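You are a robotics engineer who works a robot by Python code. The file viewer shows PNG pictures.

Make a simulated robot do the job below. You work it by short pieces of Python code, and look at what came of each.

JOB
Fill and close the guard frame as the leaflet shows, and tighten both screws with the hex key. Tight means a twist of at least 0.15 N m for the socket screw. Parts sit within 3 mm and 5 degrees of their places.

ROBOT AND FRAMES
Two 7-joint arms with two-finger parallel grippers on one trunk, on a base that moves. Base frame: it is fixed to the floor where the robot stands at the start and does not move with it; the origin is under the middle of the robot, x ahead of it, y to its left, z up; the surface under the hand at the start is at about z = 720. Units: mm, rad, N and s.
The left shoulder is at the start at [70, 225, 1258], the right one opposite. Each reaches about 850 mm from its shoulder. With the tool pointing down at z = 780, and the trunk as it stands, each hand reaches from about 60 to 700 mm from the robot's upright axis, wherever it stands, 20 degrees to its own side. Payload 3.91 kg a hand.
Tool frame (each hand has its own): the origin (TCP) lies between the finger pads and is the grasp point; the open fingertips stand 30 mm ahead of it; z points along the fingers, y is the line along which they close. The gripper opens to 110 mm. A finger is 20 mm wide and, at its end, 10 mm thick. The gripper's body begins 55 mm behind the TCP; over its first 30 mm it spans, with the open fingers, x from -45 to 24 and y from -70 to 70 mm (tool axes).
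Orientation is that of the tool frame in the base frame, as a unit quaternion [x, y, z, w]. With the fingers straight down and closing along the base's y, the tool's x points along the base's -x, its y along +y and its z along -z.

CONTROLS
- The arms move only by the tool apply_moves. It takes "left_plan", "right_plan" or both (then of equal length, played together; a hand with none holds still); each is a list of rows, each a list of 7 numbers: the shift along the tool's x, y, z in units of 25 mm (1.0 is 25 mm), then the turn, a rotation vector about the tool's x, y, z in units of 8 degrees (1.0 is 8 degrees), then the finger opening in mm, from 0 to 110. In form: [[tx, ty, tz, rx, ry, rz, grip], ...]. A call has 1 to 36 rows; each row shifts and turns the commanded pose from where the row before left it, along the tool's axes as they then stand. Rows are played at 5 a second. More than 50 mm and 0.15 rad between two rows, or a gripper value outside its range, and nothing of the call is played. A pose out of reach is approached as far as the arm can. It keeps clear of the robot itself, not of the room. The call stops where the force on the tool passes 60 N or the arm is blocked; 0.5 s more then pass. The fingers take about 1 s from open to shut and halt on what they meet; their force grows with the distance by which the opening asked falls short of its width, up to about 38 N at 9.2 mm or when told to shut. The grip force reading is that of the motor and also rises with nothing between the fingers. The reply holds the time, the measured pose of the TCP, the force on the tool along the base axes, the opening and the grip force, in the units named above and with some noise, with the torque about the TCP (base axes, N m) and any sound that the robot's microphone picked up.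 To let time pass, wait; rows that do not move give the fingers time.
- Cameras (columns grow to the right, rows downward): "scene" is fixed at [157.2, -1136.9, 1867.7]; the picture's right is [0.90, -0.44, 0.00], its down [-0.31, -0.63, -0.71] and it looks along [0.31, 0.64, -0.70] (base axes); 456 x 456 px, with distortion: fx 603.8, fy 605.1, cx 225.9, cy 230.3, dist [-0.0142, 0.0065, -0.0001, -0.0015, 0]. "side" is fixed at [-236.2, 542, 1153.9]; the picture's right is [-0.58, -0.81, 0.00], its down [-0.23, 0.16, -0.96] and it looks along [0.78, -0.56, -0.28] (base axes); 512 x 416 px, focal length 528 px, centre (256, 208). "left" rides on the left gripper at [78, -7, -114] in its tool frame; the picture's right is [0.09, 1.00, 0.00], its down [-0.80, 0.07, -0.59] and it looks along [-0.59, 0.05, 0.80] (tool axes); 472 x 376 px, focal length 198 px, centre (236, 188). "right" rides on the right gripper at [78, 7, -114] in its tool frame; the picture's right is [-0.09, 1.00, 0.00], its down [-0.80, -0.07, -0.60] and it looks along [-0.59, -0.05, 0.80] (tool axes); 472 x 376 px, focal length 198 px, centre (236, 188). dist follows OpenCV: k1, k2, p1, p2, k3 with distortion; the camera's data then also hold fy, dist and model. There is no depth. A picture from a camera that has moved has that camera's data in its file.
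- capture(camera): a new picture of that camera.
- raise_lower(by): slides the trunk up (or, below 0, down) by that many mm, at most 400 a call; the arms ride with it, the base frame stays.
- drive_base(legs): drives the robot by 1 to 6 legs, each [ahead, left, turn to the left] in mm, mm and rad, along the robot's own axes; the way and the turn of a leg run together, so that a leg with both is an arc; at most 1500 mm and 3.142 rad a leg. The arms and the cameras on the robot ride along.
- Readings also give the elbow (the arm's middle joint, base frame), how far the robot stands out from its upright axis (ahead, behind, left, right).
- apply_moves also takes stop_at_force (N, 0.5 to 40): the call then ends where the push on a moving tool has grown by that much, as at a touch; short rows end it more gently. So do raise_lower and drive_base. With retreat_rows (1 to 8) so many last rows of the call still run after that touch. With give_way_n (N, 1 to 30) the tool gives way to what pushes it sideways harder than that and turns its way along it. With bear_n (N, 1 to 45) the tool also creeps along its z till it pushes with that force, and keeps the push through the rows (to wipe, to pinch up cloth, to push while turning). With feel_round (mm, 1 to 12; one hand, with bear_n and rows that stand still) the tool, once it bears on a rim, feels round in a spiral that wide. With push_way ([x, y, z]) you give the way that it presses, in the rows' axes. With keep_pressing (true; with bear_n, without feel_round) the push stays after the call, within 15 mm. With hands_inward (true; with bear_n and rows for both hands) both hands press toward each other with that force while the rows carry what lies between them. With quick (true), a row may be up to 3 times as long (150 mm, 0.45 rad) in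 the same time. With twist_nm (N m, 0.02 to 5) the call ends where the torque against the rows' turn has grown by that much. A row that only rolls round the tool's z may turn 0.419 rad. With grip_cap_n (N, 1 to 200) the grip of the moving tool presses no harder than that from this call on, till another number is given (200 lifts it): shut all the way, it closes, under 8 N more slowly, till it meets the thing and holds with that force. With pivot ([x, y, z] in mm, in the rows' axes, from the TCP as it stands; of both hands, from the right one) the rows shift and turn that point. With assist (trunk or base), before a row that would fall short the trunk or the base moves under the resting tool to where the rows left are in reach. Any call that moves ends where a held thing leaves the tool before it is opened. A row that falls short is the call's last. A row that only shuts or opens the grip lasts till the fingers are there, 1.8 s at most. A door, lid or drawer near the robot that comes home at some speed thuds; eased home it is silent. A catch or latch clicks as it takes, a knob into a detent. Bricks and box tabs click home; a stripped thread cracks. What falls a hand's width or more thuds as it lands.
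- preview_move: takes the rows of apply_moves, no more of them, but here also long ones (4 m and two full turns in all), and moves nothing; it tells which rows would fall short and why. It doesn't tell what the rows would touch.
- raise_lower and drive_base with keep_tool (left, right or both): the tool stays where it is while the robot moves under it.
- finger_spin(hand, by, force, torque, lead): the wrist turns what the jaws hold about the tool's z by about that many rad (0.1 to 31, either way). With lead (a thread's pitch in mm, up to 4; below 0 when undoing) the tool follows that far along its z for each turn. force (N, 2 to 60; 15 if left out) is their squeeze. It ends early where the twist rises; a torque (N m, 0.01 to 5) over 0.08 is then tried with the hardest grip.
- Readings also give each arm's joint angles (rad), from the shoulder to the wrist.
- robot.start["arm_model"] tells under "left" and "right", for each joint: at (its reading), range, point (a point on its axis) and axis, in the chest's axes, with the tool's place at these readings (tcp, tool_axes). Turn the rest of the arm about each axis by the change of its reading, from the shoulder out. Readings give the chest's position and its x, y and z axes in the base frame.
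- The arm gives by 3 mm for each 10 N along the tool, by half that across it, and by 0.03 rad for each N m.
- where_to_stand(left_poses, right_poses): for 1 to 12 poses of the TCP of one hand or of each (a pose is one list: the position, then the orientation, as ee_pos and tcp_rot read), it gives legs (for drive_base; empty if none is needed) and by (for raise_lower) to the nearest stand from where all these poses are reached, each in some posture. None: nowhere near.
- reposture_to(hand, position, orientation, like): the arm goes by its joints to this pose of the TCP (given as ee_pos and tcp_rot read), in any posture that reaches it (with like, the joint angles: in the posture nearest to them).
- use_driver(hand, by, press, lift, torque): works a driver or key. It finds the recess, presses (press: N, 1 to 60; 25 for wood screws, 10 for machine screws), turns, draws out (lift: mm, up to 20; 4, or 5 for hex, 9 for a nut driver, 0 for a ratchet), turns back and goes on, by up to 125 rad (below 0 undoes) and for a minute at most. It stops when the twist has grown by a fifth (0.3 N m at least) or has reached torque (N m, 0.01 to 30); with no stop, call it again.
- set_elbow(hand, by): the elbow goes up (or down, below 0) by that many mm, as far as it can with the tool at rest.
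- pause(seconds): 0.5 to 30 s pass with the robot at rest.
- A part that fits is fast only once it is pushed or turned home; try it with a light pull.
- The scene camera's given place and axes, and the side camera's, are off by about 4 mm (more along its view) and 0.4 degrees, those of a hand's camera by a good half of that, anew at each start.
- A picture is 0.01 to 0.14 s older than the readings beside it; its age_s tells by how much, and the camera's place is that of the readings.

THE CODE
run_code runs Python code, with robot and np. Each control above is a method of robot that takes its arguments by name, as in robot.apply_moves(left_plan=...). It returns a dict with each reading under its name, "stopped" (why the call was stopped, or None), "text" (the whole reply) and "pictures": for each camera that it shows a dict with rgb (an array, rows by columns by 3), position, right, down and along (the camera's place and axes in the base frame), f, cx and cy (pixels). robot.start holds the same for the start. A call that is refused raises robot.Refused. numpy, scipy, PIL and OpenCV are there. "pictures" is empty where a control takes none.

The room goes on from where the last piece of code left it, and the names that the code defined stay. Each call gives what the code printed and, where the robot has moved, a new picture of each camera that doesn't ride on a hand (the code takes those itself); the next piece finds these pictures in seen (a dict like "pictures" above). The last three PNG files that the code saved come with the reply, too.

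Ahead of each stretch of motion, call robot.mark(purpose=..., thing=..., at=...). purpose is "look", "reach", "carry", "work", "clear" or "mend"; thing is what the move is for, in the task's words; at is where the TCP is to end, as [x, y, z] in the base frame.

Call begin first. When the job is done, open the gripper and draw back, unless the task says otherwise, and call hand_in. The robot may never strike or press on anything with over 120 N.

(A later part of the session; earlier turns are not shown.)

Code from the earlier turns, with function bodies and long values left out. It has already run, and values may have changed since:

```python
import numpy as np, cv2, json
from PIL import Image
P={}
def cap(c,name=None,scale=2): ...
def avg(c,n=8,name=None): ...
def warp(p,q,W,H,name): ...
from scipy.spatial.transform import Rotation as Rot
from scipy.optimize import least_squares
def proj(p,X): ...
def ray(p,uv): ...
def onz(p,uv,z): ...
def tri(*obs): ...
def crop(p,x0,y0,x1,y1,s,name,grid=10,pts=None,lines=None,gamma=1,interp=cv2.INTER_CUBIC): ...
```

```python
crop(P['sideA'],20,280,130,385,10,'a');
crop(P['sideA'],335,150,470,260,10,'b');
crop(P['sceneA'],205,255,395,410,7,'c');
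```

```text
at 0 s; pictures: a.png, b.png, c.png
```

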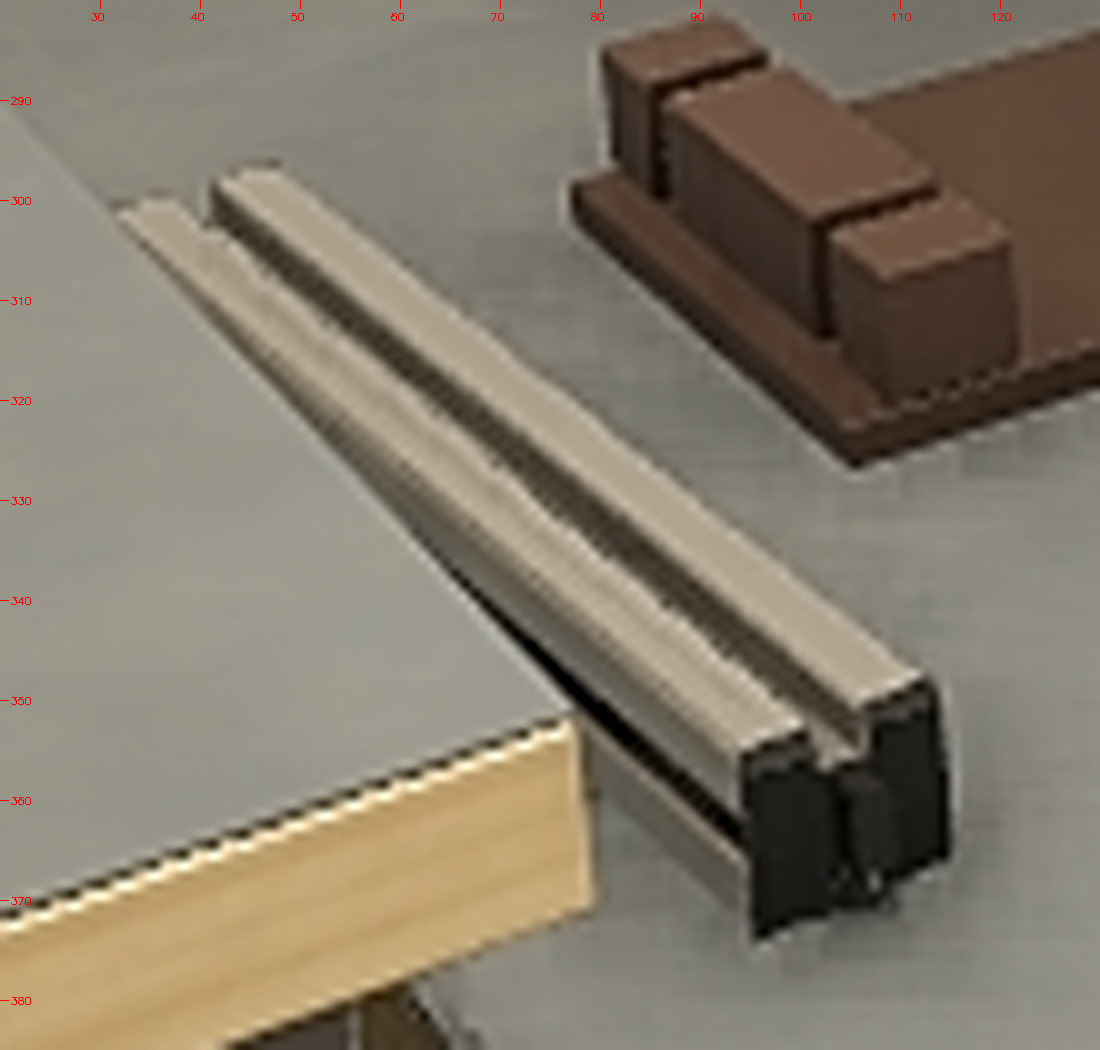

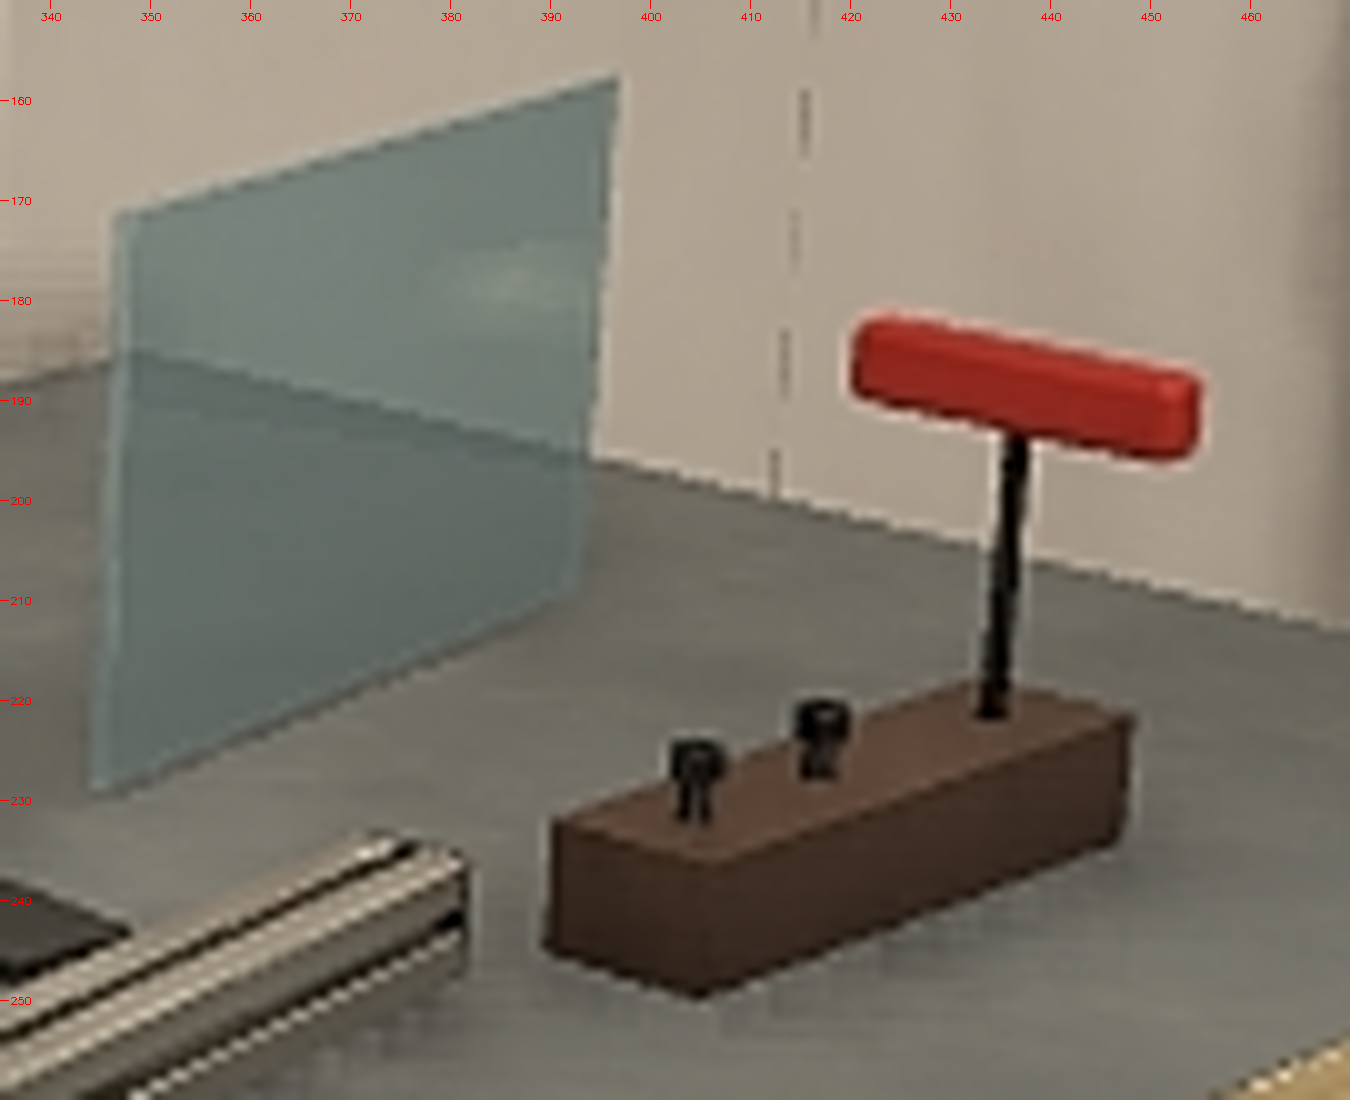

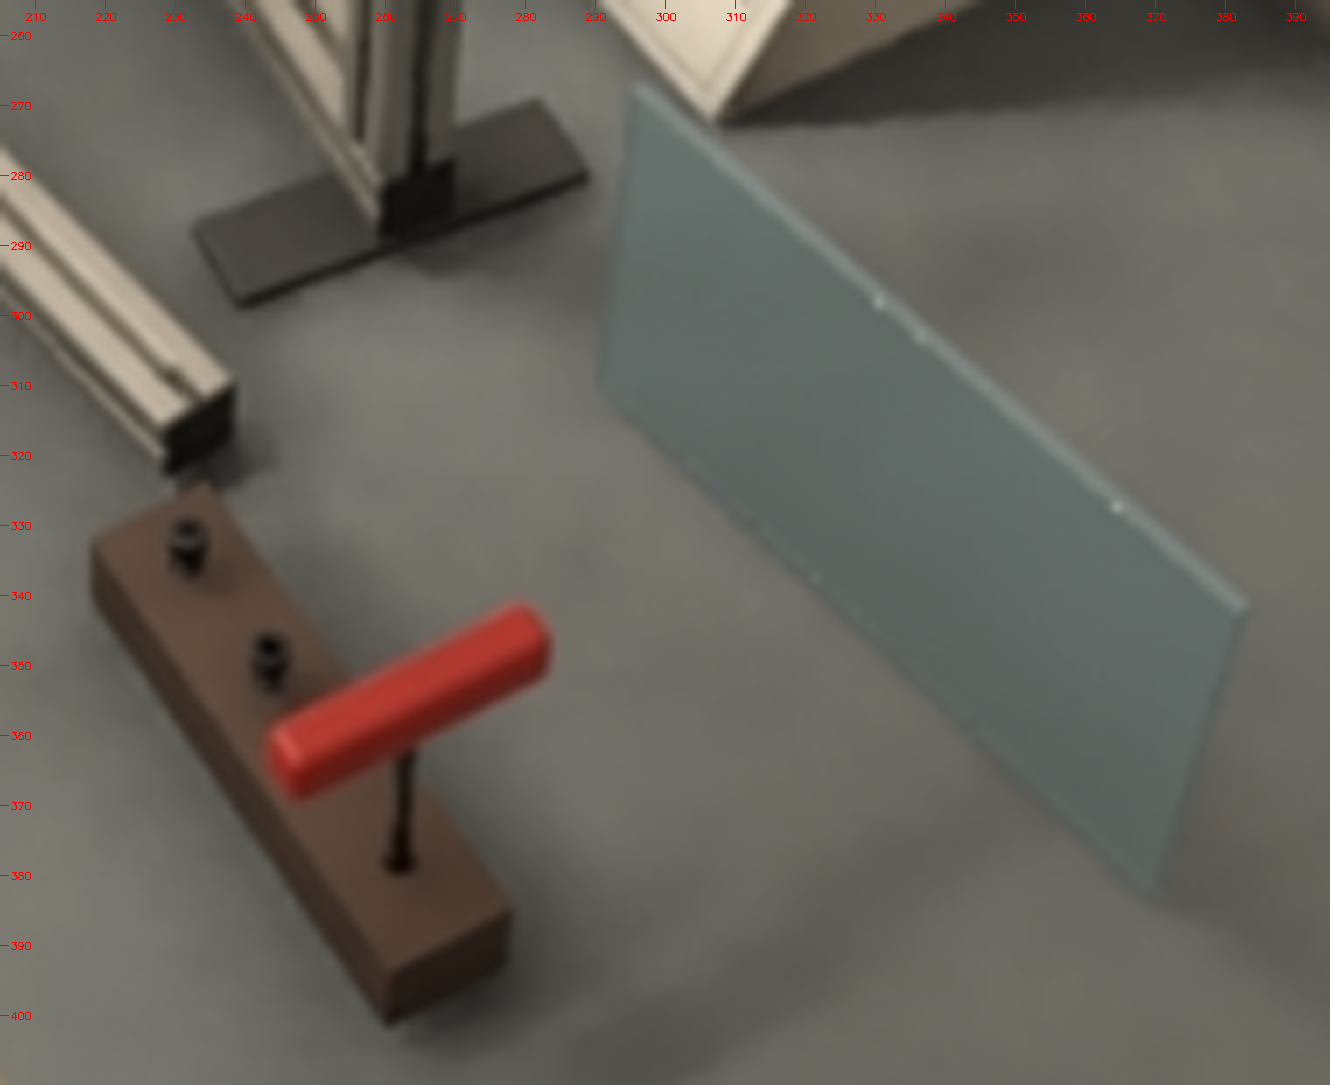

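```python
crop(P['sceneA'],50,130,170,265,9,'a');
```

```text
at 0 s; pictures: a.png
```

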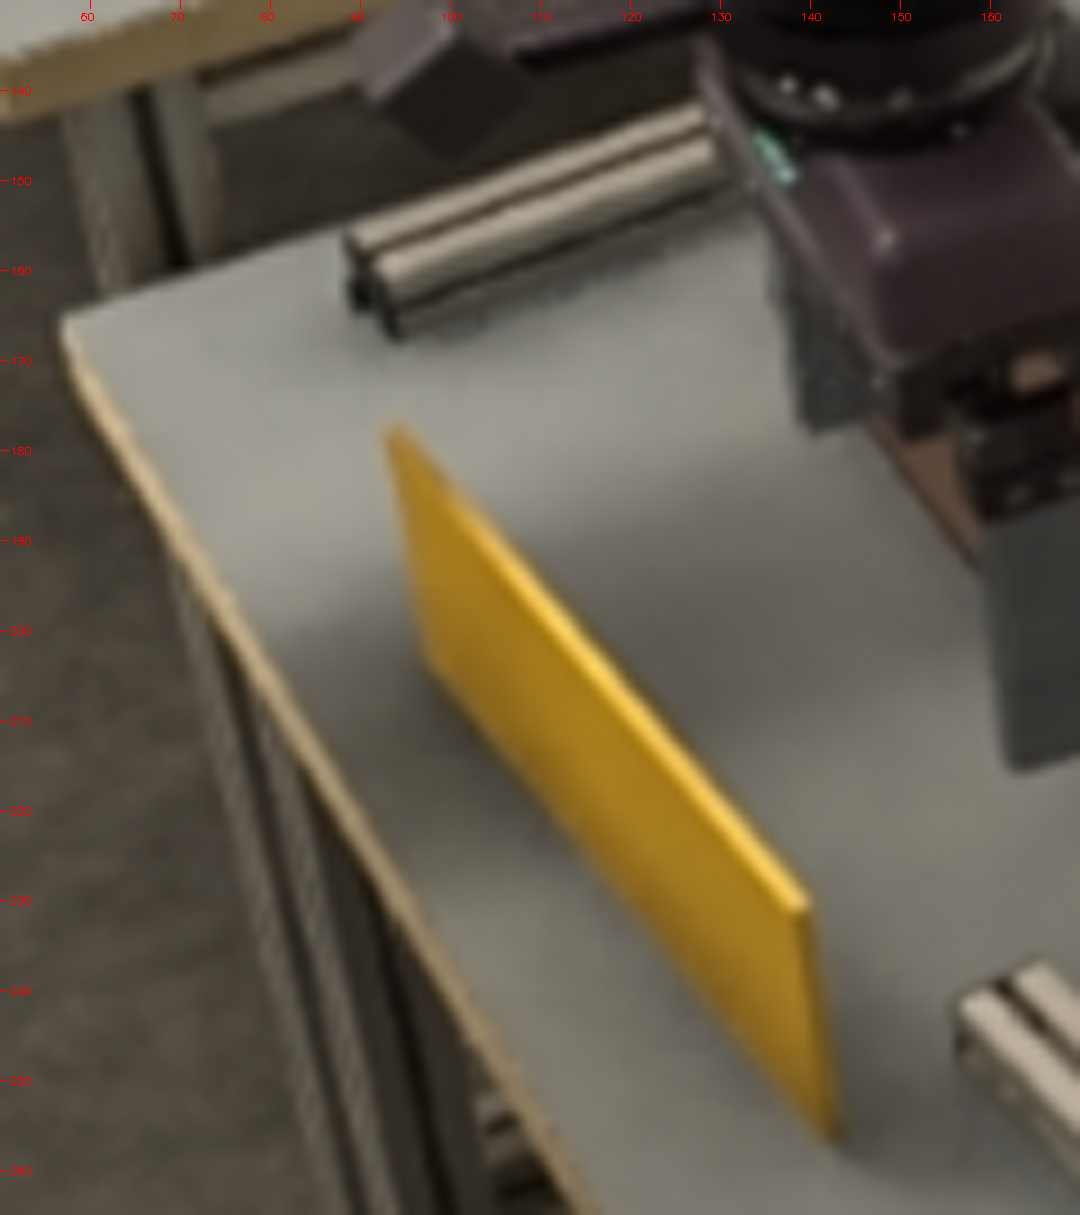

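```python
S,C,L,R='sideA','sceneA','leftA','rightA'
OBS={
'yTL':{S:(218.5,287.8),C:(93.8,177.6),L:(287.1,21.7)},
'yTR':{S:(322.3,246.8),C:(138.7,230.9),L:(136.7,33.9),R:(338,89.3)},
'yBL':{S:(220.8,343.8),C:(97.6,203.3),R:(440.7,48.7)},
'yBR':{S:(322,294.5),C:(141.8,257.2),R:(322.1,80.1)},
'pL':{S:(227.3,130.7),C:(214.8,130.8)},
'pR':{S:(327.2,122),C:(266.5,197.8)},
'fLL':{S:(239.5,272.5),C:(190.3,218.3),L:(193.3,120),R:(338.7,145.7)},
'fLR':{S:(254,268.3),C:(196,226.7),L:(178.3,118.7),R:(325.1,146.1)},
'fRL':{S:(336.3,246.7),C:(232.5,287.8),L:(84.2,107.5),R:(243.7,150.7)},
'fRR':{S:(348,243),C:(239.5,297.8),L:(67.2,105.8),R:(230,151.5)},
'tLF':{C:(156.2,241.3),L:(158,61),R:(327.2,103)},
'tLB':{C:(165.8,236.7),L:(162.3,77.2),R:(327.5,115.3)},
'tRF':{C:(228.3,315.8),L:(25,80.3),R:(208.5,137.7),S:(381.8,236.2)},
'tRB':{C:(238.3,309.3),L:(34.3,95),R:(211.5,148.3),S:(372.8,233.3)},
's1':{S:(404.8,224.5),C:(231.9,330.9),R:(183.8,135.8)},
's2':{S:(417.3,220.5),C:(243.6,347.3),R:(165,138.7)},
'kb':{S:(434.2,221.4),C:(262,378.1),R:(139.7,140.5)},
'cTL':{S:(347.3,171.2),C:(296.4,267)},
'cTR':{S:(396.3,157.5),C:(382.6,341.7)},
'cBL':{S:(345.7,230),C:(290.2,309.5),R:(207.2,180)},
'mNL':{S:(94,355.5),L:(364,55.4),C:(88.3,155.8)},
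'mNR':{S:(113.2,348.2),L:(349.3,55.4),C:(92.8,161.1)},
'mFL':{S:(31.2,300.8),L:(334.3,157.1)},
'mFR':{S:(47.8,296.2),L:(323.4,157.4)},
}
def camof(n):
    for c in ['side','scene','left','right']:
        if n.startswith(c): return c
def corr(p,d):
    # d: shift (3) and turn (3) in the camera's own axes
    A=np.stack([p['right'],p['down'],p['along']],1)
    q=dict(p); q['position']=p['position']+A@d[:3]
    B=A@Rot.from_rotvec(d[3:6]).as_matrix()
    q['right'],q['down'],q['along']=B.T
    return q
CAMS=['side','scene','left','right']
SIG={'side':np.r_[3,3,5,.005,.005,.005],'scene':np.r_[3,3,5,.005,.005,.005],'left':np.r_[1.5,1.5,2.5,.003,.003,.003],'right':np.r_[1.5,1.5,2.5,.003,.003,.003]}
def bundle(OBS):
    names=list(OBS); X0=np.array([tri(*[(P[n],uv) for n,uv in OBS[k].items()])[0] for k in names])
    def res(v):
        D={c:v[6*i:6*i+6]*SIG[c] for i,c in enumerate(CAMS)}
        X=v[24:].reshape(-1,3); r=[v[:24]]; cc={}
        for k,x in zip(names,X):
            for n,uv in OBS[k].items():
                if n not in cc: cc[n]=corr(P[n],D[camof(n)])
                r.append((proj(cc[n],x)-uv)/.4)
        return np.concatenate(r)
    s=least_squares(res,np.r_[np.zeros(24),X0.ravel()],loss='soft_l1')
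    D={c:s.x[6*i:6*i+6]*SIG[c] for i,c in enumerate(CAMS)}
    print('rms',np.sqrt(np.mean(s.fun[24:]**2))*.4, s.x[:24].reshape(4,6))
    return D,dict(zip(names,s.x[24:].reshape(-1,3)))
D,X=bundle(OBS)
for k in X: print(k,X[k])
for a,b in [('yTL','yTR'),('cTL','cTR'),('pL','pR'),('tLF','tRF'),('tLB','tRB'),('tLF','tLB'),('mNL','mFL'),('mNR','mFR'),('mNL','mNR'),('fLL','fRR')]:
    d=X[a]-X[b]; print(a,b,np.linalg.norm(d).round(1),np.degrees(np.arctan2(d[1],d[0])).round(2),(X[a]+X[b])/2)
```

```text
rms 0.26061963613452444 [[ 0.26  0.61 -0.03  0.11  0.61  0.12]
 [-0.23 -0.    0.01 -0.59 -0.03  0.52]
 [-0.19  0.18  0.43 -0.18  0.87  0.25]
 [ 0.16  0.14 -0.61  0.22  0.34 -0.33]]
yTL [393.58 158.35 814.36]
yTR [432.11 -91.05 815.1 ]
yBL [390.11 157.69 720.34]
yBR [428.99 -90.95 720.77]
pL [ 668.06  -38.39 1006.44]
pR [ 661.64 -307.96 1006.21]
fLL [598.98 -17.89 725.02]
fLR [598.87 -55.36 725.13]
fRL [ 592.54 -287.04  724.18]
fRR [ 591.61 -325.66  726.19]
tLF [474.44 -81.55 750.13]
tLB [503.63 -76.3  749.89]
tRF [ 536.1  -377.19  748.89]
tRB [ 565.22 -372.41  749.4 ]
s1 [ 516.95 -433.22  771.57]
s2 [ 520.2  -482.73  771.46]
kb [ 525.42 -557.73  753.97]
cTL [ 688.02 -408.81  872.9 ]
cTR [ 737.95 -654.84  873.81]
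cBL [ 685.03 -408.85  720.99]
mNL [426.58 343.8  748.38]
mNR [429.83 314.31 747.91]
mFL [659.68 371.9  748.18]
mFR [664.1  343.11 746.98]
yTL yTR 252.4 98.78 [412.84  33.65 814.73]
cTL cTR 251.1 101.47 [ 712.99 -531.82  873.35]
pL pR 269.6 88.64 [ 664.85 -173.17 1006.32]
tLF tRF 302.0 101.78 [ 505.27 -229.37  749.51]
tLB tRB 302.4 101.75 [ 534.42 -224.35  749.64]
tLF tLB 29.7 -169.81 [489.04 -78.92 750.01]
mNL mFL 234.8 -173.13 [543.13 357.85 748.28]
mNR mFR 236.0 -172.99 [546.97 328.71 747.44]
mNL mNR 29.7 96.28 [428.21 329.06 748.15]
fLL fRR 307.9 88.63 [ 595.29 -171.77  725.6 ]
at 0 s; pictures: none, as the robot has not moved
```

```python
def cc(n): return corr(P[n],D[camof(n)])
print('table corners',onz(cc(C),(57,165.5),720),onz(cc(R),(29,101),720),onz(cc(C),(231,455),720),onz(cc(C),(233,108),720))
for z in (200,250,300): print('base front',z,onz(cc(C),(101,380),z),onz(cc(C),(85,343),z),onz(cc(R),(290,11),z))
print('other table corner',tri((cc(S),(77.5,351.5)),(cc(C),(50,138))))
def Rdown(deg):
    a=np.radians(deg); x=np.array([np.cos(a),np.sin(a),0]); z=np.array([0,0,-1.]); return np.stack([x,np.cross(z,x),z],1)
def pose7(p,deg): return list(map(float,p))+list(Rot.from_matrix(Rdown(deg)).as_quat())
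LP=[([413,34,805],98.8),([413,34,1050],98.8),([665,-173,1110],88.6),([665,-173,835],88.6),([545,343,755],187),([545,343,950],187)]
RP=[([713,-532,863],281.5),([713,-532,1100],281.5),([665,-173,1170],268.6),([665,-173,1000],268.6),([520,-227,755],281.8),([517,-433,790],180),([668,-38,1120],250),([662,-308,1120],220),([525,-558,830],185),([668,-38,1170],250),([662,-308,1170],220)]
print(robot.where_to_stand(left_poses=[pose7(*a) for a in LP],right_poses=[pose7(*a) for a in RP])['text'])
AM=robot.start['arm_model']
def fk(h,q):
    m=AM[h]; Rm=np.eye(3); t=np.zeros(3); pts=[]
    for i in range(7):
        a=np.array(m['axis'][i]); p=np.array(m['point'][i]); pts.append(Rm@p+t)
        r=Rot.from_rotvec(a/np.linalg.norm(a)*(q[i]-m['at'][i])).as_matrix()
        t=t+Rm@(p-r@p); Rm=Rm@r
    return Rm@np.array(m['tcp'])+t, Rm@np.array(m['tool_axes']).T, np.array(pts)
def ik(h,p,Rm,q0):
    rg=np.array(AM[h]['range']); mid=rg.mean(1); hw=(rg[:,1]-rg[:,0])/2
    def f(q):
        a,b,_=fk(h,q); return np.r_[(a-p),200*Rot.from_matrix(b.T@Rm).as_rotvec(),2*((q-mid)/hw)**4,.2*(q-q0)]
    s=least_squares(f,np.clip(q0,rg[:,0]+.01,rg[:,1]-.01),bounds=(rg[:,0],rg[:,1]),max_nfev=60)
    return s.x,np.linalg.norm(s.fun[:6]),np.min(np.minimum(s.x-rg[:,0],rg[:,1]-s.x))
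for ch in ([110,-140,1257],[130,-150,1340]):
    print(ch)
    for h,PP in (('left',LP),('right',RP)):
        q=np.array(AM[h]['at'])
        for p,d in PP:
            q,e,mg=ik(h,np.array(p)-ch,Rdown(d),q); print(h,p,d,q,round(e,1),round(mg,2))
```

```text
table corners [332.91 378.23 720.  ] [ 412.99 -812.29  720.  ] [ 399.12 -664.42  720.  ] [949.8  417.25 720.  ]
base front 200 [252.29 -51.25 200.  ] [248.24 105.73 200.  ] [258.76 -64.36 200.  ]
base front 250 [249.42 -83.79 250.  ] [245.49  68.48 250.  ] [262.64 -75.01 250.  ]
base front 300 [ 246.55 -116.33  300.  ] [242.75  31.23 300.  ] [266.52 -85.65 300.  ]
other table corner (array([334.61, 389.39, 815.28]), [array([0.7, 0.7]), array([ 0.1, -0.4])])
legs: None
by: None
[110, -140, 1257]
left [413, 34, 805] 98.8 [ 1.24  0.84 -1.93  2.06 -1.12 -0.47  1.31] 0.0 0.35
left [413, 34, 1050] 98.8 [ 2.31  0.86 -2.1   2.49 -1.24  0.33  1.71] 0.1 0.03
left [665, -173, 1110] 88.6 [ 2.15 -0.18 -2.26  1.06 -1.15  0.87  1.2 ] 0.1 0.22
left [665, -173, 835] 88.6 [ 1.39 -0.23 -2.03  0.62 -1.18  0.23  0.9 ] 0.1 0.17
left [545, 343, 755] 187 [ 1.    1.1  -1.57  1.17 -1.   -0.04  1.75] 0.0 0.46
left [545, 343, 950] 187 [ 1.86  1.32 -2.08  1.54 -1.35  0.08  1.91] 0.0 0.11
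right [713, -532, 863] 281.5 [-1.15  2.57  0.22  1.34 -0.38  0.46  0.7 ] 52.5 0.0
right [713, -532, 1100] 281.5 [-1.12  2.57  0.86  0.87 -1.47  0.57 -0.01] 4.3 0.0
right [665, -173, 1170] 268.6 [-1.15  2.57  1.49  1.64 -1.36  0.33  1.16] 82.6 0.0
right [665, -173, 1000] 268.6 [-1.15  2.57  1.04  1.77 -0.88  0.23  1.26] 90.8 0.0
right [520, -227, 755] 281.8 [-1.15  2.57  0.42  2.07 -0.34 -0.06  1.03] 138.5 0.0
right [517, -433, 790] 180 [-1.15  2.57  0.16  1.88 -0.32  0.05  2.65] 30.3 0.0
right [668, -38, 1120] 250 [-1.15  2.57  1.33  1.81 -0.9   0.26  1.73] 154.6 0.0
right [662, -308, 1120] 220 [-1.11  2.57  1.25  1.48 -1.47  0.38  1.75] 20.4 0.0
right [525, -558, 830] 185 [-1.11  2.25  0.21  1.68 -0.56  0.19  2.18] 0.0 0.04
right [668, -38, 1170] 250 [-1.15  2.57  1.44  1.78 -1.    0.29  1.72] 154.7 0.0
right [662, -308, 1170] 220 [-0.97  2.57  1.2   1.48 -1.47  0.48  1.74] 28.7 0.0
[130, -150, 1340]
left [413, 34, 805] 98.8 [ 0.78  0.87 -1.65  1.87 -0.98 -0.66  0.97] 0.0 0.48
left [413, 34, 1050] 98.8 [ 1.97  0.91 -2.13  2.49 -1.24 -0.03  1.66] 0.1 0.02
left [665, -173, 1110] 88.6 [ 1.98 -0.06 -2.14  1.21 -1.15  0.59  1.26] 0.0 0.32
left [665, -173, 835] 88.6 [ 1.19 -0.28 -2.03  0.42 -1.09  0.15  0.79] 0.2 0.12
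left [545, 343, 755] 187 [ 0.73  0.94 -1.38  0.89 -0.89 -0.05  1.57] 0.0 0.58
left [545, 343, 950] 187 [ 1.38  1.34 -1.76  1.49 -1.19 -0.01  1.84] 0.0 0.27
right [713, -532, 863] 281.5 [-1.15  2.57  0.11  1.5  -0.22  0.28  0.77] 97.6 0.0
right [713, -532, 1100] 281.5 [-1.06  2.55  0.55  1.18 -1.05  0.65  0.34] 0.1 0.02
right [665, -173, 1170] 268.6 [-1.15  2.57  1.29  1.75 -1.15  0.3   1.27] 77.8 0.0
right [665, -173, 1000] 268.6 [-1.15  2.57  0.85  1.86 -0.65  0.14  1.3 ] 114.2 0.0
right [520, -227, 755] 281.8 [-1.15  2.57  0.31  2.1  -0.22 -0.08  0.99] 206.1 0.0
right [517, -433, 790] 180 [-1.15  2.57  0.05  1.95 -0.16 -0.03  2.63] 103.7 0.0
right [668, -38, 1120] 250 [-1.15  2.57  1.16  1.9  -0.74  0.19  1.77] 163.7 0.0
right [662, -308, 1120] 220 [-1.15  2.57  1.1   1.61 -1.26  0.33  1.89] 15.7 0.0
right [525, -558, 830] 185 [-1.15  2.34 -0.01  1.76 -0.22  0.08  2.27] 50.5 0.0
right [668, -38, 1170] 250 [-1.15  2.57  1.28  1.87 -0.84  0.23  1.77] 156.8 0.0
right [662, -308, 1170] 220 [-1.15  2.57  1.25  1.55 -1.44  0.35  1.82] 12.8 0.0
at 0 s; pictures: scene, side
```

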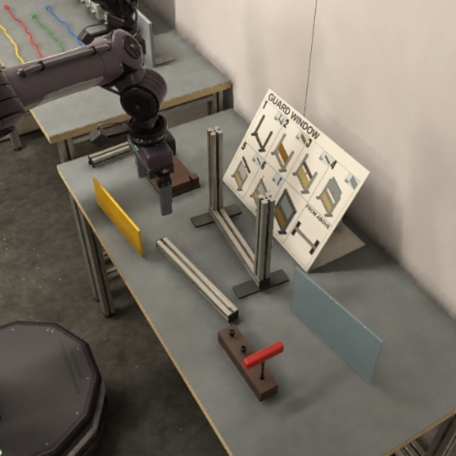

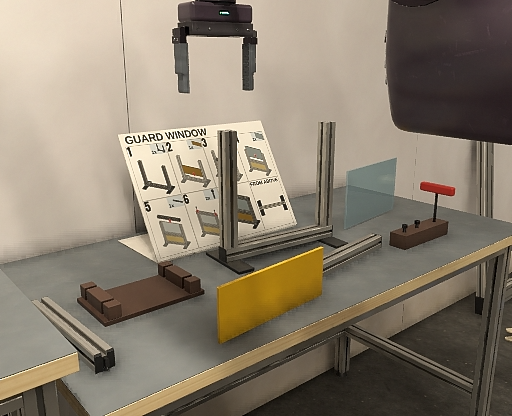

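```python
def wts(LP=None,RP=None):
    kw={}
    if LP: kw['left_poses']=[pose7(*a) for a in LP]
    if RP: kw['right_poses']=[pose7(*a) for a in RP]
    return robot.where_to_stand(**kw)['text'].replace('\n',' ')
print(wts(LP)); print(wts(LP[:4])); print(wts(None,RP)); print(wts(None,RP[:4])); print(wts(None,RP[4:]))
for ch in ([110,-140,1257],[150,-170,1257],[150,-170,1330]):
    print(ch)
    for h,PP in (('left',LP),('right',RP)):
        q=np.array(AM[h]['at']) if h=='left' else np.array([1.8,.8,-1.9,1.5,-1.1,.3,1.0])
        for p,d in PP:
            q,e,mg=ik(h,np.array(p)-ch,Rdown(d),q); print(h,p,d,q,round(e,1),round(mg,2))
```

```text
legs: [[75.0, -225.0, 0.0], [0.0, 0.0, -0.262]] by: -100.0
legs: [[150.0, -300.0, 0.0]] by: -100.0
legs: [[225.0, 0.0, 0.0]] by: -100.0
legs: [[225.0, -75.0, 0.0]] by: 0.0
legs: [[150.0, 0.0, 0.0]] by: -100.0
[110, -140, 1257]
left [413, 34, 805] 98.8 [ 1.24  0.84 -1.93  2.06 -1.12 -0.47  1.31] 0.0 0.35
left [413, 34, 1050] 98.8 [ 2.31  0.86 -2.1   2.49 -1.24  0.33  1.71] 0.1 0.03
left [665, -173, 1110] 88.6 [ 2.15 -0.18 -2.26  1.06 -1.15  0.87  1.2 ] 0.1 0.22
left [665, -173, 835] 88.6 [ 1.39 -0.23 -2.03  0.62 -1.18  0.23  0.9 ] 0.1 0.17
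left [545, 343, 755] 187 [ 1.    1.1  -1.57  1.17 -1.   -0.04  1.75] 0.0 0.46
left [545, 343, 950] 187 [ 1.86  1.32 -2.08  1.54 -1.35  0.08  1.91] 0.0 0.11
right [713, -532, 863] 281.5 [ 1.46  0.54 -2.03  0.64 -1.17  0.35 -0.01] 0.0 0.29
right [713, -532, 1100] 281.5 [ 2.08  0.51 -2.49  0.89 -1.35  0.75  0.06] 0.1 0.07
right [665, -173, 1170] 268.6 [ 2.31 -0.03 -2.31  1.19 -1.17  0.96  1.15] 0.0 0.25
right [665, -173, 1000] 268.6 [ 1.91  0.07 -2.15  1.23 -1.15  0.5   1.19] 0.0 0.32
right [520, -227, 755] 281.8 [ 1.2   0.42 -1.89  1.5  -1.08 -0.3   0.86] 0.0 0.39
right [517, -433, 790] 180 [ 1.14  1.02 -1.7   1.69 -1.1  -0.28  2.19] 0.0 0.37
right [668, -38, 1120] 250 [ 2.23 -0.4  -2.5   0.96 -0.71  1.14  1.95] 2.4 0.0
right [662, -308, 1120] 220 [ 2.26  0.35 -2.3   1.43 -1.22  0.7   1.83] 0.0 0.24
right [525, -558, 830] 185 [ 1.28  1.25 -1.75  1.59 -1.11 -0.1   1.82] 0.0 0.35
right [668, -38, 1170] 250 [ 2.34 -0.4  -2.57  0.97 -0.52  1.26  2.09] 3.7 0.0
right [662, -308, 1170] 220 [ 2.37  0.29 -2.37  1.38 -1.24  0.84  1.78] 0.0 0.19
[150, -170, 1257]
left [413, 34, 805] 98.8 [ 1.09  1.02 -1.84  2.18 -1.12 -0.58  1.21] 0.0 0.34
left [413, 34, 1050] 98.8 [ 2.1   1.03 -1.88  2.51 -1.47  0.36  1.6 ] 24.4 0.0
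left [665, -173, 1110] 88.6 [ 2.22  0.01 -2.16  1.38 -1.13  0.75  1.31] 0.0 0.33
left [665, -173, 835] 88.6 [ 1.45  0.01 -2.    1.06 -1.14  0.1   1.08] 0.0 0.32
left [545, 343, 755] 187 [ 0.89  1.22 -1.5   1.24 -0.97 -0.03  1.7 ] 0.0 0.5
left [545, 343, 950] 187 [ 1.74  1.48 -1.9   1.59 -1.42  0.01  1.8 ] 0.0 0.05
right [713, -532, 863] 281.5 [ 1.51  0.72 -1.98  1.06 -1.16  0.18  0.18] 0.0 0.31
right [713, -532, 1100] 281.5 [ 2.21  0.65 -2.42  1.25 -1.34  0.61  0.25] 0.0 0.13
right [665, -173, 1170] 268.6 [ 2.36 -0.01 -2.21  1.34 -1.15  0.91  1.31] 0.0 0.32
right [665, -173, 1000] 268.6 [ 1.94  0.06 -2.11  1.38 -1.13  0.46  1.34] 0.0 0.34
right [520, -227, 755] 281.8 [ 1.19  0.36 -1.92  1.59 -1.09 -0.36  1.  ] 0.0 0.38
right [517, -433, 790] 180 [ 1.08  1.04 -1.69  1.84 -1.1  -0.37  2.3 ] 0.0 0.36
right [668, -38, 1120] 250 [ 2.23 -0.4  -2.3   1.   -0.95  1.02  1.86] 3.5 0.0
right [662, -308, 1120] 220 [ 2.3   0.39 -2.24  1.61 -1.2   0.66  1.99] 0.0 0.27
right [525, -558, 830] 185 [ 1.19  1.32 -1.7   1.79 -1.11 -0.19  1.91] 0.0 0.36
right [668, -38, 1170] 250 [ 2.4  -0.4  -2.42  1.06 -0.63  1.19  2.1 ] 5.4 0.0
right [662, -308, 1170] 220 [ 2.42  0.33 -2.29  1.57 -1.22  0.8   1.95] 0.0 0.25
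[150, -170, 1330]
left [413, 34, 805] 98.8 [ 0.72  0.98 -1.61  1.95 -0.97 -0.68  0.92] 0.0 0.5
left [413, 34, 1050] 98.8 [ 1.69  1.07 -1.79  2.51 -1.47 -0.02  1.59] 11.2 0.0
left [665, -173, 1110] 88.6 [ 2.03  0.04 -2.12  1.38 -1.13  0.56  1.31] 0.0 0.34
left [665, -173, 835] 88.6 [ 1.2  -0.05 -1.84  0.77 -1.14 -0.09  0.83] 0.0 0.32
left [545, 343, 755] 187 [ 0.7   1.03 -1.36  0.96 -0.88 -0.04  1.56] 0.0 0.59
left [545, 343, 950] 187 [ 1.35  1.42 -1.7   1.51 -1.22 -0.01  1.78] 0.0 0.25
right [713, -532, 863] 281.5 [ 1.29  0.63 -1.84  0.83 -1.09  0.11  0.06] 0.0 0.37
right [713, -532, 1100] 281.5 [ 2.02  0.73 -2.29  1.26 -1.29  0.44  0.27] 0.0 0.18
right [665, -173, 1170] 268.6 [ 2.19  0.04 -2.15  1.4  -1.13  0.7   1.35] 0.0 0.33
right [665, -173, 1000] 268.6 [ 1.74  0.06 -2.08  1.3  -1.13  0.29  1.28] 0.0 0.33
right [520, -227, 755] 281.8 [ 0.88  0.34 -1.7   1.33 -1.03 -0.53  0.68] 0.0 0.43
right [517, -433, 790] 180 [ 0.48  0.9  -1.07  1.6  -1.11 -0.59  1.96] 0.1 0.36
right [668, -38, 1120] 250 [ 1.96 -0.4  -2.15  0.87 -1.22  0.74  1.65] 0.7 0.0
right [662, -308, 1120] 220 [ 2.11  0.43 -2.18  1.63 -1.18  0.47  2.01] 0.0 0.29
right [525, -558, 830] 185 [ 0.9   1.21 -1.55  1.61 -0.97 -0.24  1.81] 0.0 0.5
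right [668, -38, 1170] 250 [ 2.13 -0.4  -2.23  0.95 -1.09  0.93  1.75] 2.5 0.0
right [662, -308, 1170] 220 [ 2.24  0.4  -2.22  1.62 -1.19  0.6   2.  ] 0.0 0.27
at 0 s; pictures: scene, side
```

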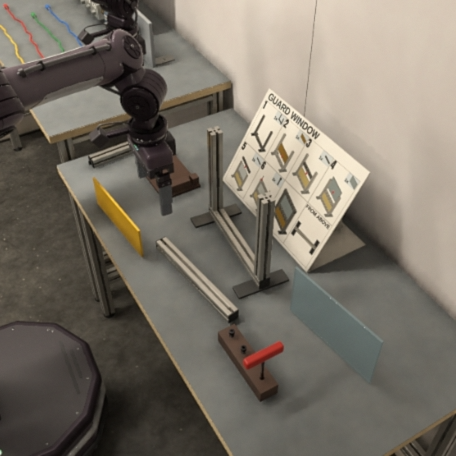

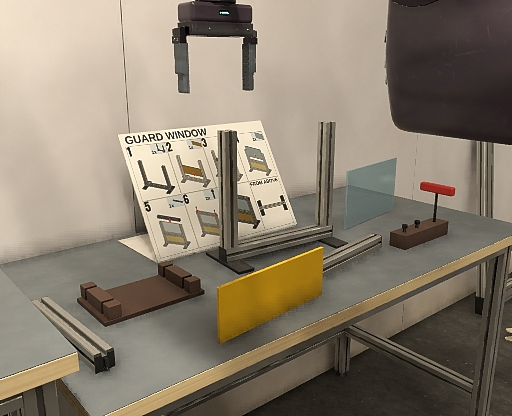

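```python
print('other table',onz(cc(L),(440,0),815),onz(cc(L),(352,188),815),onz(cc(C),(231,82),815),onz(cc(S),(0,268),815))
print('leaflet',tri((cc(S),(118.3,134.3)),(cc(C),(269.3,88))),tri((cc(S),(260,120.7)),(cc(C),(369.7,172.3))),tri((cc(S),(158,262.7)),(cc(C),(223,178.3))),tri((cc(S),(296.7,224)),(cc(C),(308,271.7))))
def ony(p,uv,y):
    d=ray(p,uv); return p['position']+d*(y-p['position'][1])/d[1]
def onx(p,uv,x):
    d=ray(p,uv); return p['position']+d*(x-p['position'][0])/d[0]
for uv,y in (((88.5,134),-275),((92,141),-302),((100,147),-302),((109,139),-302)): print('cam body',ony(cc(C),uv,y)-np.array(robot.start['right_ee_pos']))
tc=np.array(robot.start['left_ee_pos'])
crop(cc(S),160,0,270,105,10,'a',pts=[tc+[a,b,c] for a in(-10,10) for b in(-55,55) for c in(-30,)]+[tc+[-24,b,55] for b in(-70,-60,60,70)]+[tc]);
tc=np.array(robot.start['right_ee_pos'])
crop(cc(C),80,60,190,225,7,'b',pts=[tc+[a,b,c] for a in(-10,10) for b in(-65,55) for c in(-30,)]+[tc+[-78,7,114]],gamma=.7);
```

```text
other table [346.59 392.52 815.  ] [713.54 414.38 815.  ] [947.04 427.6  815.  ] [669.4 411.2 815. ]
leaflet (array([899.81, 102.44, 984.12]), [array([0., 0.]), array([-0., -0.])]) (array([ 931.97, -313.82,  982.77]), [array([0.1, 0.1]), array([ 0. , -0.1])]) (array([752.01,  92.7 , 724.25]), [array([-0.7, -0.8]), array([-0.2,  0.8])]) (array([ 784.83, -327.05,  723.65]), [array([-0.2, -0.2]), array([-0.1,  0.3])])
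cam body [-96.82  20.2  127.57]
cam body [-98.49  -6.8  131.29]
cam body [-87.11  -6.8  115.08]
cam body [-69.61  -6.8  125.94]
at 0 s; pictures: a.png, b.png
```

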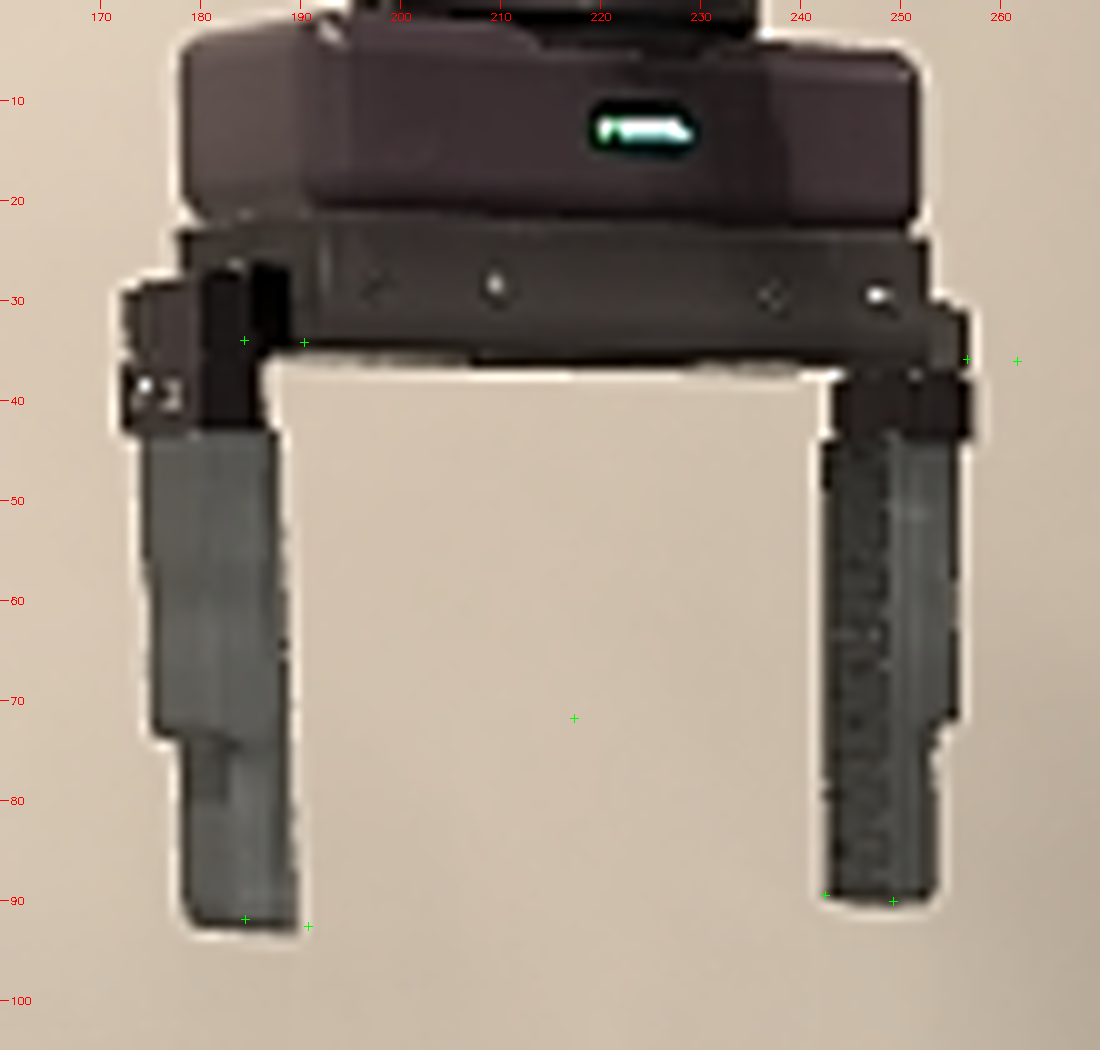

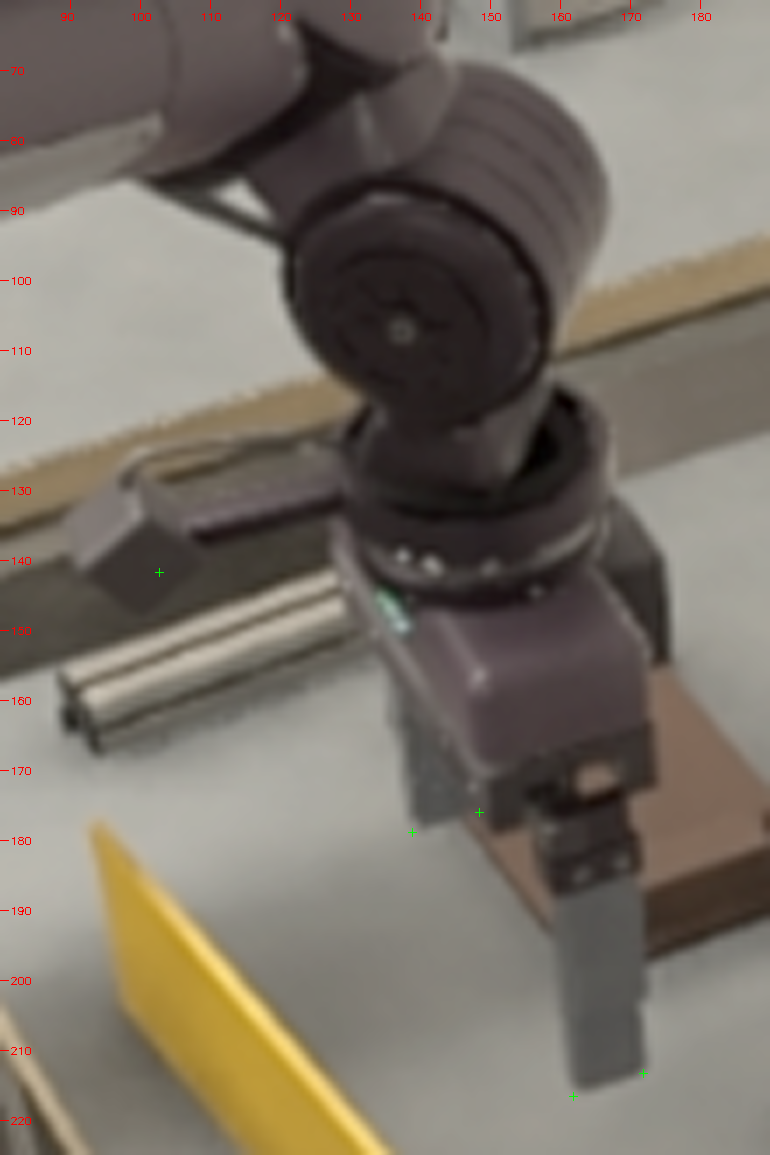

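```python
from scipy.spatial.transform import Slerp
from scipy.ndimage import gaussian_filter1d
ST=dict(robot.start)
def upd(r):
    for k,v in r.items():
        if k not in('pictures',): ST[k]=v
    return r
def cur(h): return np.array(ST[h+'_ee_pos'],float),Rot.from_quat(ST[h+'_tcp_rot']).as_matrix()
def yaw(Rm): return np.degrees(np.arctan2(Rm[1,0],Rm[0,0]))%360
def show(r,h):
    p,Rm=cur(h); print(h,'t',r.get('time_s'),'stop',r['stopped'],'p',p,'yaw %.2f'%yaw(Rm),'z',np.round(Rm[:2,2]*1000,1),'F',r[h+'_wrist_force'],'T',r[h+'_torque'],'open',r[h+'_opening'],'gf',r[h+'_grip_force'], {k:v for k,v in r.items() if k not in robot.start and k!='pictures'})
def rows_from(p0,R0,poses,grips):
    rows=[]
    for (p,Rm),g in zip(poses,grips):
        rows.append([*(R0.T@(p-p0)/25),*(np.degrees(Rot.from_matrix(R0.T@Rm).as_rotvec())/8),float(g)]); p0,R0=p,Rm
    return [[float(x) for x in r] for r in rows]
def path(p0,R0,wps,step=38,astep=.125,blend=18,ease=True,n=None):
    # smooth way through waypoints (position, yaw or matrix)
    ps=[np.array(p0,float)]+[np.array(w[0],float) for w in wps]
    Rs=[R0]+[Rdown(w[1]) if np.isscalar(w[1]) else w[1] for w in wps]
    ds=[max(np.linalg.norm(b-a),step/astep*np.linalg.norm(Rot.from_matrix(A.T@B).as_rotvec()),1e-3) for a,b,A,B in zip(ps,ps[1:],Rs,Rs[1:])]
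    s=np.r_[0,np.cumsum(ds)]; N=600; u=np.linspace(0,s[-1],N)
    Pp=np.stack([np.interp(u,s,[p[i] for p in ps]) for i in range(3)],1)
    if len(wps)>1 and blend:
        E=np.vstack([2*Pp[0]-Pp[:0:-1],Pp,2*Pp[-1]-Pp[-2::-1]])
        Pp=gaussian_filter1d(E,blend/(s[-1]/N),axis=0)[N-1:2*N-1]
    sl=Slerp(s,Rot.from_matrix(np.array(Rs)))
    if n is None: n=int(np.ceil(s[-1]/step+(1.7 if ease else 0)))
    w=np.ones(n)
    if ease and n>=2: w[0]=w[-1]=.4
    if ease and n>=4: w[1]=w[-2]=.75
    t=np.clip(np.cumsum(w)/w.sum()*s[-1],0,s[-1])
    return [(np.array([np.interp(x,u,Pp[:,i]) for i in range(3)]),sl(x).as_matrix()) for x in t]
def prev_from(h,stand,wps,g=40):
    # preview as if the robot stood at stand=(x,y,heading,dz) 
    x,y,hd,dz=stand; c0=np.array(ST['chest position']); A=np.array(ST['chest axes']); h0=np.arctan2(A[0][1],A[0][0])
    Rz=Rot.from_euler('z',h0-hd).as_matrix()
    poses=[(Rz@(np.array(p,float)-[x,y,dz])+[c0[0],c0[1],0],Rz@(Rdown(d) if np.isscalar(d) else d)) for p,d in wps]
    return robot.preview_move(**{h+'_plan':rows_from(*cur(h),poses,[g]*len(poses))})['text']
W=[([413,34,880],98.8),([413,34,804],98.8),([413,34,860],98.8),([560,-80,1110],90),([665,-173,1110],88.6),([665,-173,830],88.6),([665,-173,900],88.6),([520,-150,900],100),([545,343,850],187),([545,343,762],187),([545,343,860],187),([560,-60,1060],92),([665,-173,1060],88.6),([665,-173,870],88.6)]
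for st in [(90,-215,-.262,0),(90,-215,-.262,-60),(110,-200,-.3,0),(110,-230,-.2,0)]:
    print(st,prev_from('left',st,W))
```

```text
(90, -215, -0.262, 0) left hand would fall short: row 12, 13, 14 (row 12: joint 5 at its end (1 is at the shoulder); short by 221.0 mm and 0.82 rad; another posture of the arm reaches the last pose; with assist the robot looks for a place from which the rows are in reach)
(90, -215, -0.262, -60) left hand would fall short: row 4, 5, 6, 7, 8, 12, 13, 14 (row 4: joint 5 at its end (1 is at the shoulder); short by 266.0 mm and 0.122 rad; another posture of the arm reaches the last pose; with assist the robot looks for a place from which the rows are in reach)
(110, -200, -0.3, 0) left hand would fall short: row 14 (row 14: joint 1, 2 at its end (1 is at the shoulder); short by 142.0 mm and 0.0 rad; another posture of the arm reaches the last pose; with assist the robot looks for a place from which the rows are in reach)
(110, -230, -0.2, 0) every row is in reach
at 0 s; pictures: scene, side
```

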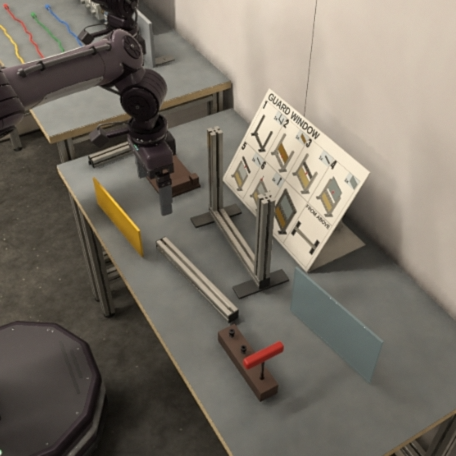

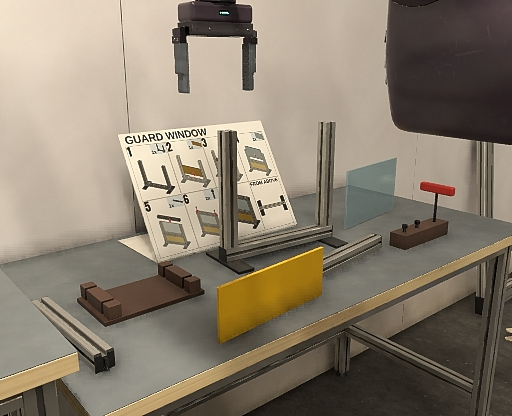

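```python
def tolocal(stand,wps):
    if stand is None: return [(np.array(p,float),Rdown(d) if np.isscalar(d) else d) for p,d in wps]
    x,y,hd,dz=stand; c0=np.array(ST['chest position']); A=np.array(ST['chest axes']); h0=np.arctan2(A[0][1],A[0][0])
    Rz=Rot.from_euler('z',h0-hd).as_matrix()
    return [(Rz@(np.array(p,float)-[x,y,dz])+[c0[0],c0[1],0],Rz@(Rdown(d) if np.isscalar(d) else d)) for p,d in wps]
def prev(h,poses,g=40):
    return robot.preview_move(**{h+'_plan':rows_from(*cur(h),poses,[g]*len(poses))})['text']
W0=tolocal(None,[([413,34,880],98.8),([413,34,804],98.8),([413,34,860],98.8),([519,54,1110],100)])
W=[([665,-173,1090],88.6),([665,-173,830],88.6),([665,-173,900],88.6),([540,-150,900],92),([545,343,850],187),([545,343,762],187),([545,343,860],187),([545,200,930],150),([600,-100,1060],90),([665,-173,1060],88.6),([665,-173,870],88.6)]
for st in [(110,-230,-.2,0),(110,-200,-.2,0),(130,-200,-.2,0),(90,-200,-.2,0),(110,-170,-.25,0),(150,-250,0,0),(150,-220,-.1,0),(130,-170,-.2,0)]:
    print(st,prev('left',W0+tolocal(st,W)))
r=robot.preview_move(left_plan=rows_from(*cur('left'),W0,[40]*4)); print(r)
```

```text
(110, -230, -0.2, 0) every row is in reach
(110, -200, -0.2, 0) every row is in reach
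(130, -200, -0.2, 0) every row is in reach
(90, -200, -0.2, 0) every row is in reach
(110, -170, -0.25, 0) every row is in reach
(150, -250, 0, 0) every row is in reach
(150, -220, -0.1, 0) every row is in reach
(130, -170, -0.2, 0) every row is in reach
{'stopped': None, 'text': 'every row is in reach', 'every row is in reach': '', 'pictures': {}}
at 0 s; pictures: scene, side
```

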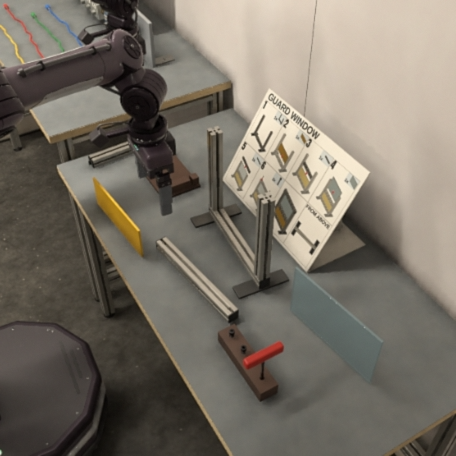

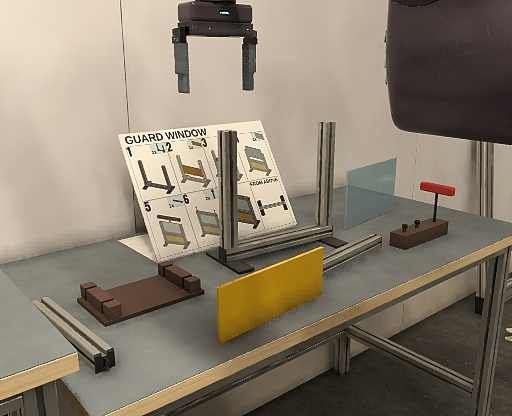

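```python
CMD={h:cur(h) for h in('left','right')}
GR={'left':110,'right':110}
def go(h,wps,g=None,frommeas=False,check=True,kw={},**pk):
    p0,R0=cur(h) if frommeas else CMD[h]
    poses=path(p0,R0,wps,**pk)
    if g is None: g=GR[h]
    gs=[g]*len(poses) if np.isscalar(g) else g(len(poses))
    rows=rows_from(p0,R0,poses,gs)
    if check:
        t=robot.preview_move(**{h+'_plan':rows})['text']
        if 'every row' not in t: print('NOT MOVED',t); raise RuntimeError(t)
    r=upd(robot.apply_moves(**{h+'_plan':rows},**kw)); GR[h]=gs[-1]
    CMD[h]=poses[-1] if not r['stopped'] else cur(h)
    show(r,h); print('   rows',len(rows),'err',cur(h)[0]-poses[-1][0],'q',r[h+'_joint angles'])
    return r
TP={}
def snap(c,name,n=6):
    avg(c,n,name)
    if c in('left','right'): TP[name]=cur(c)
    return cc(name)
TP['leftA']=cur('left'); TP['rightA']=cur('right')
robot.mark(purpose='reach',thing='yellow panel',at=[413,34,804])
r=go('left',[([412.8,33.7,955],98.8)],g=50)
print(r['text'])
p=snap('left','left1')
crop(p,0,0,472,230,3,'a',pts=list(X.values()),grid=20);
crop(p,180,0,300,220,6,'b',pts=list(X.values()));
```

```text
left t 3.9 stop None p [411.2  34.6 956.6] yaw 98.76 z [ 1.5 -1.3] F [0.3, 0.4, -0.5] T [-0.01, -0.01, 0.0] open 50.3 gf 0.1 {"left joints allow a turn about the tool's z of": [5.061, -1.396]}
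   rows 14 err [-1.6  0.9  1.6] q [1.95, 0.255, -2.112, 1.895, -1.04, 0.208, 1.751]
time_s: 3.9
left_ee_pos: [411.2, 34.6, 956.6]
left_tcp_rot: [0.651, 0.759, 0.0, 0.001]
left_wrist_force: [0.3, 0.4, -0.5]
left_torque: [-0.01, -0.01, 0.0]
left_opening: 50.3
left_grip_force: 0.1
left_joint angles: [1.95, 0.255, -2.112, 1.895, -1.04, 0.208, 1.751]
left_elbow: [346.7, 284.1, 1353.0]
right_ee_pos: [417.5, -295.2, 1132.5]
right_tcp_rot: [0.0, 1.0, 0.001, -0.002]
right_wrist_force: [-0.7, 0.3, -0.5]
right_torque: [-0.03, 0.03, 0.02]
right_opening: 110.0
right_grip_force: 0.0
right_joint angles: [-0.318, 2.36, 0.454, 2.059, -1.176, 0.644, 2.505]
right_elbow: [151.9, -431.2, 1460.4]
left joints allow a turn about the tool's z of: [5.061, -1.396]
trunk travel left (down, up): [-753.0, 187.0]
robot x, y, heading: [3.9, 0.7, 0.004]
stands out: [471.0, 265.0, 351.0, 513.0]
chest position: [4.5, -1.2, 1256.6]
chest axes: [[1.0, 0.0, -0.0038], [0.0, 1.0, 0.0012], [0.0038, -0.0012, 1.0]]
at 4 s; pictures: scene, side, a.png, b.png
```

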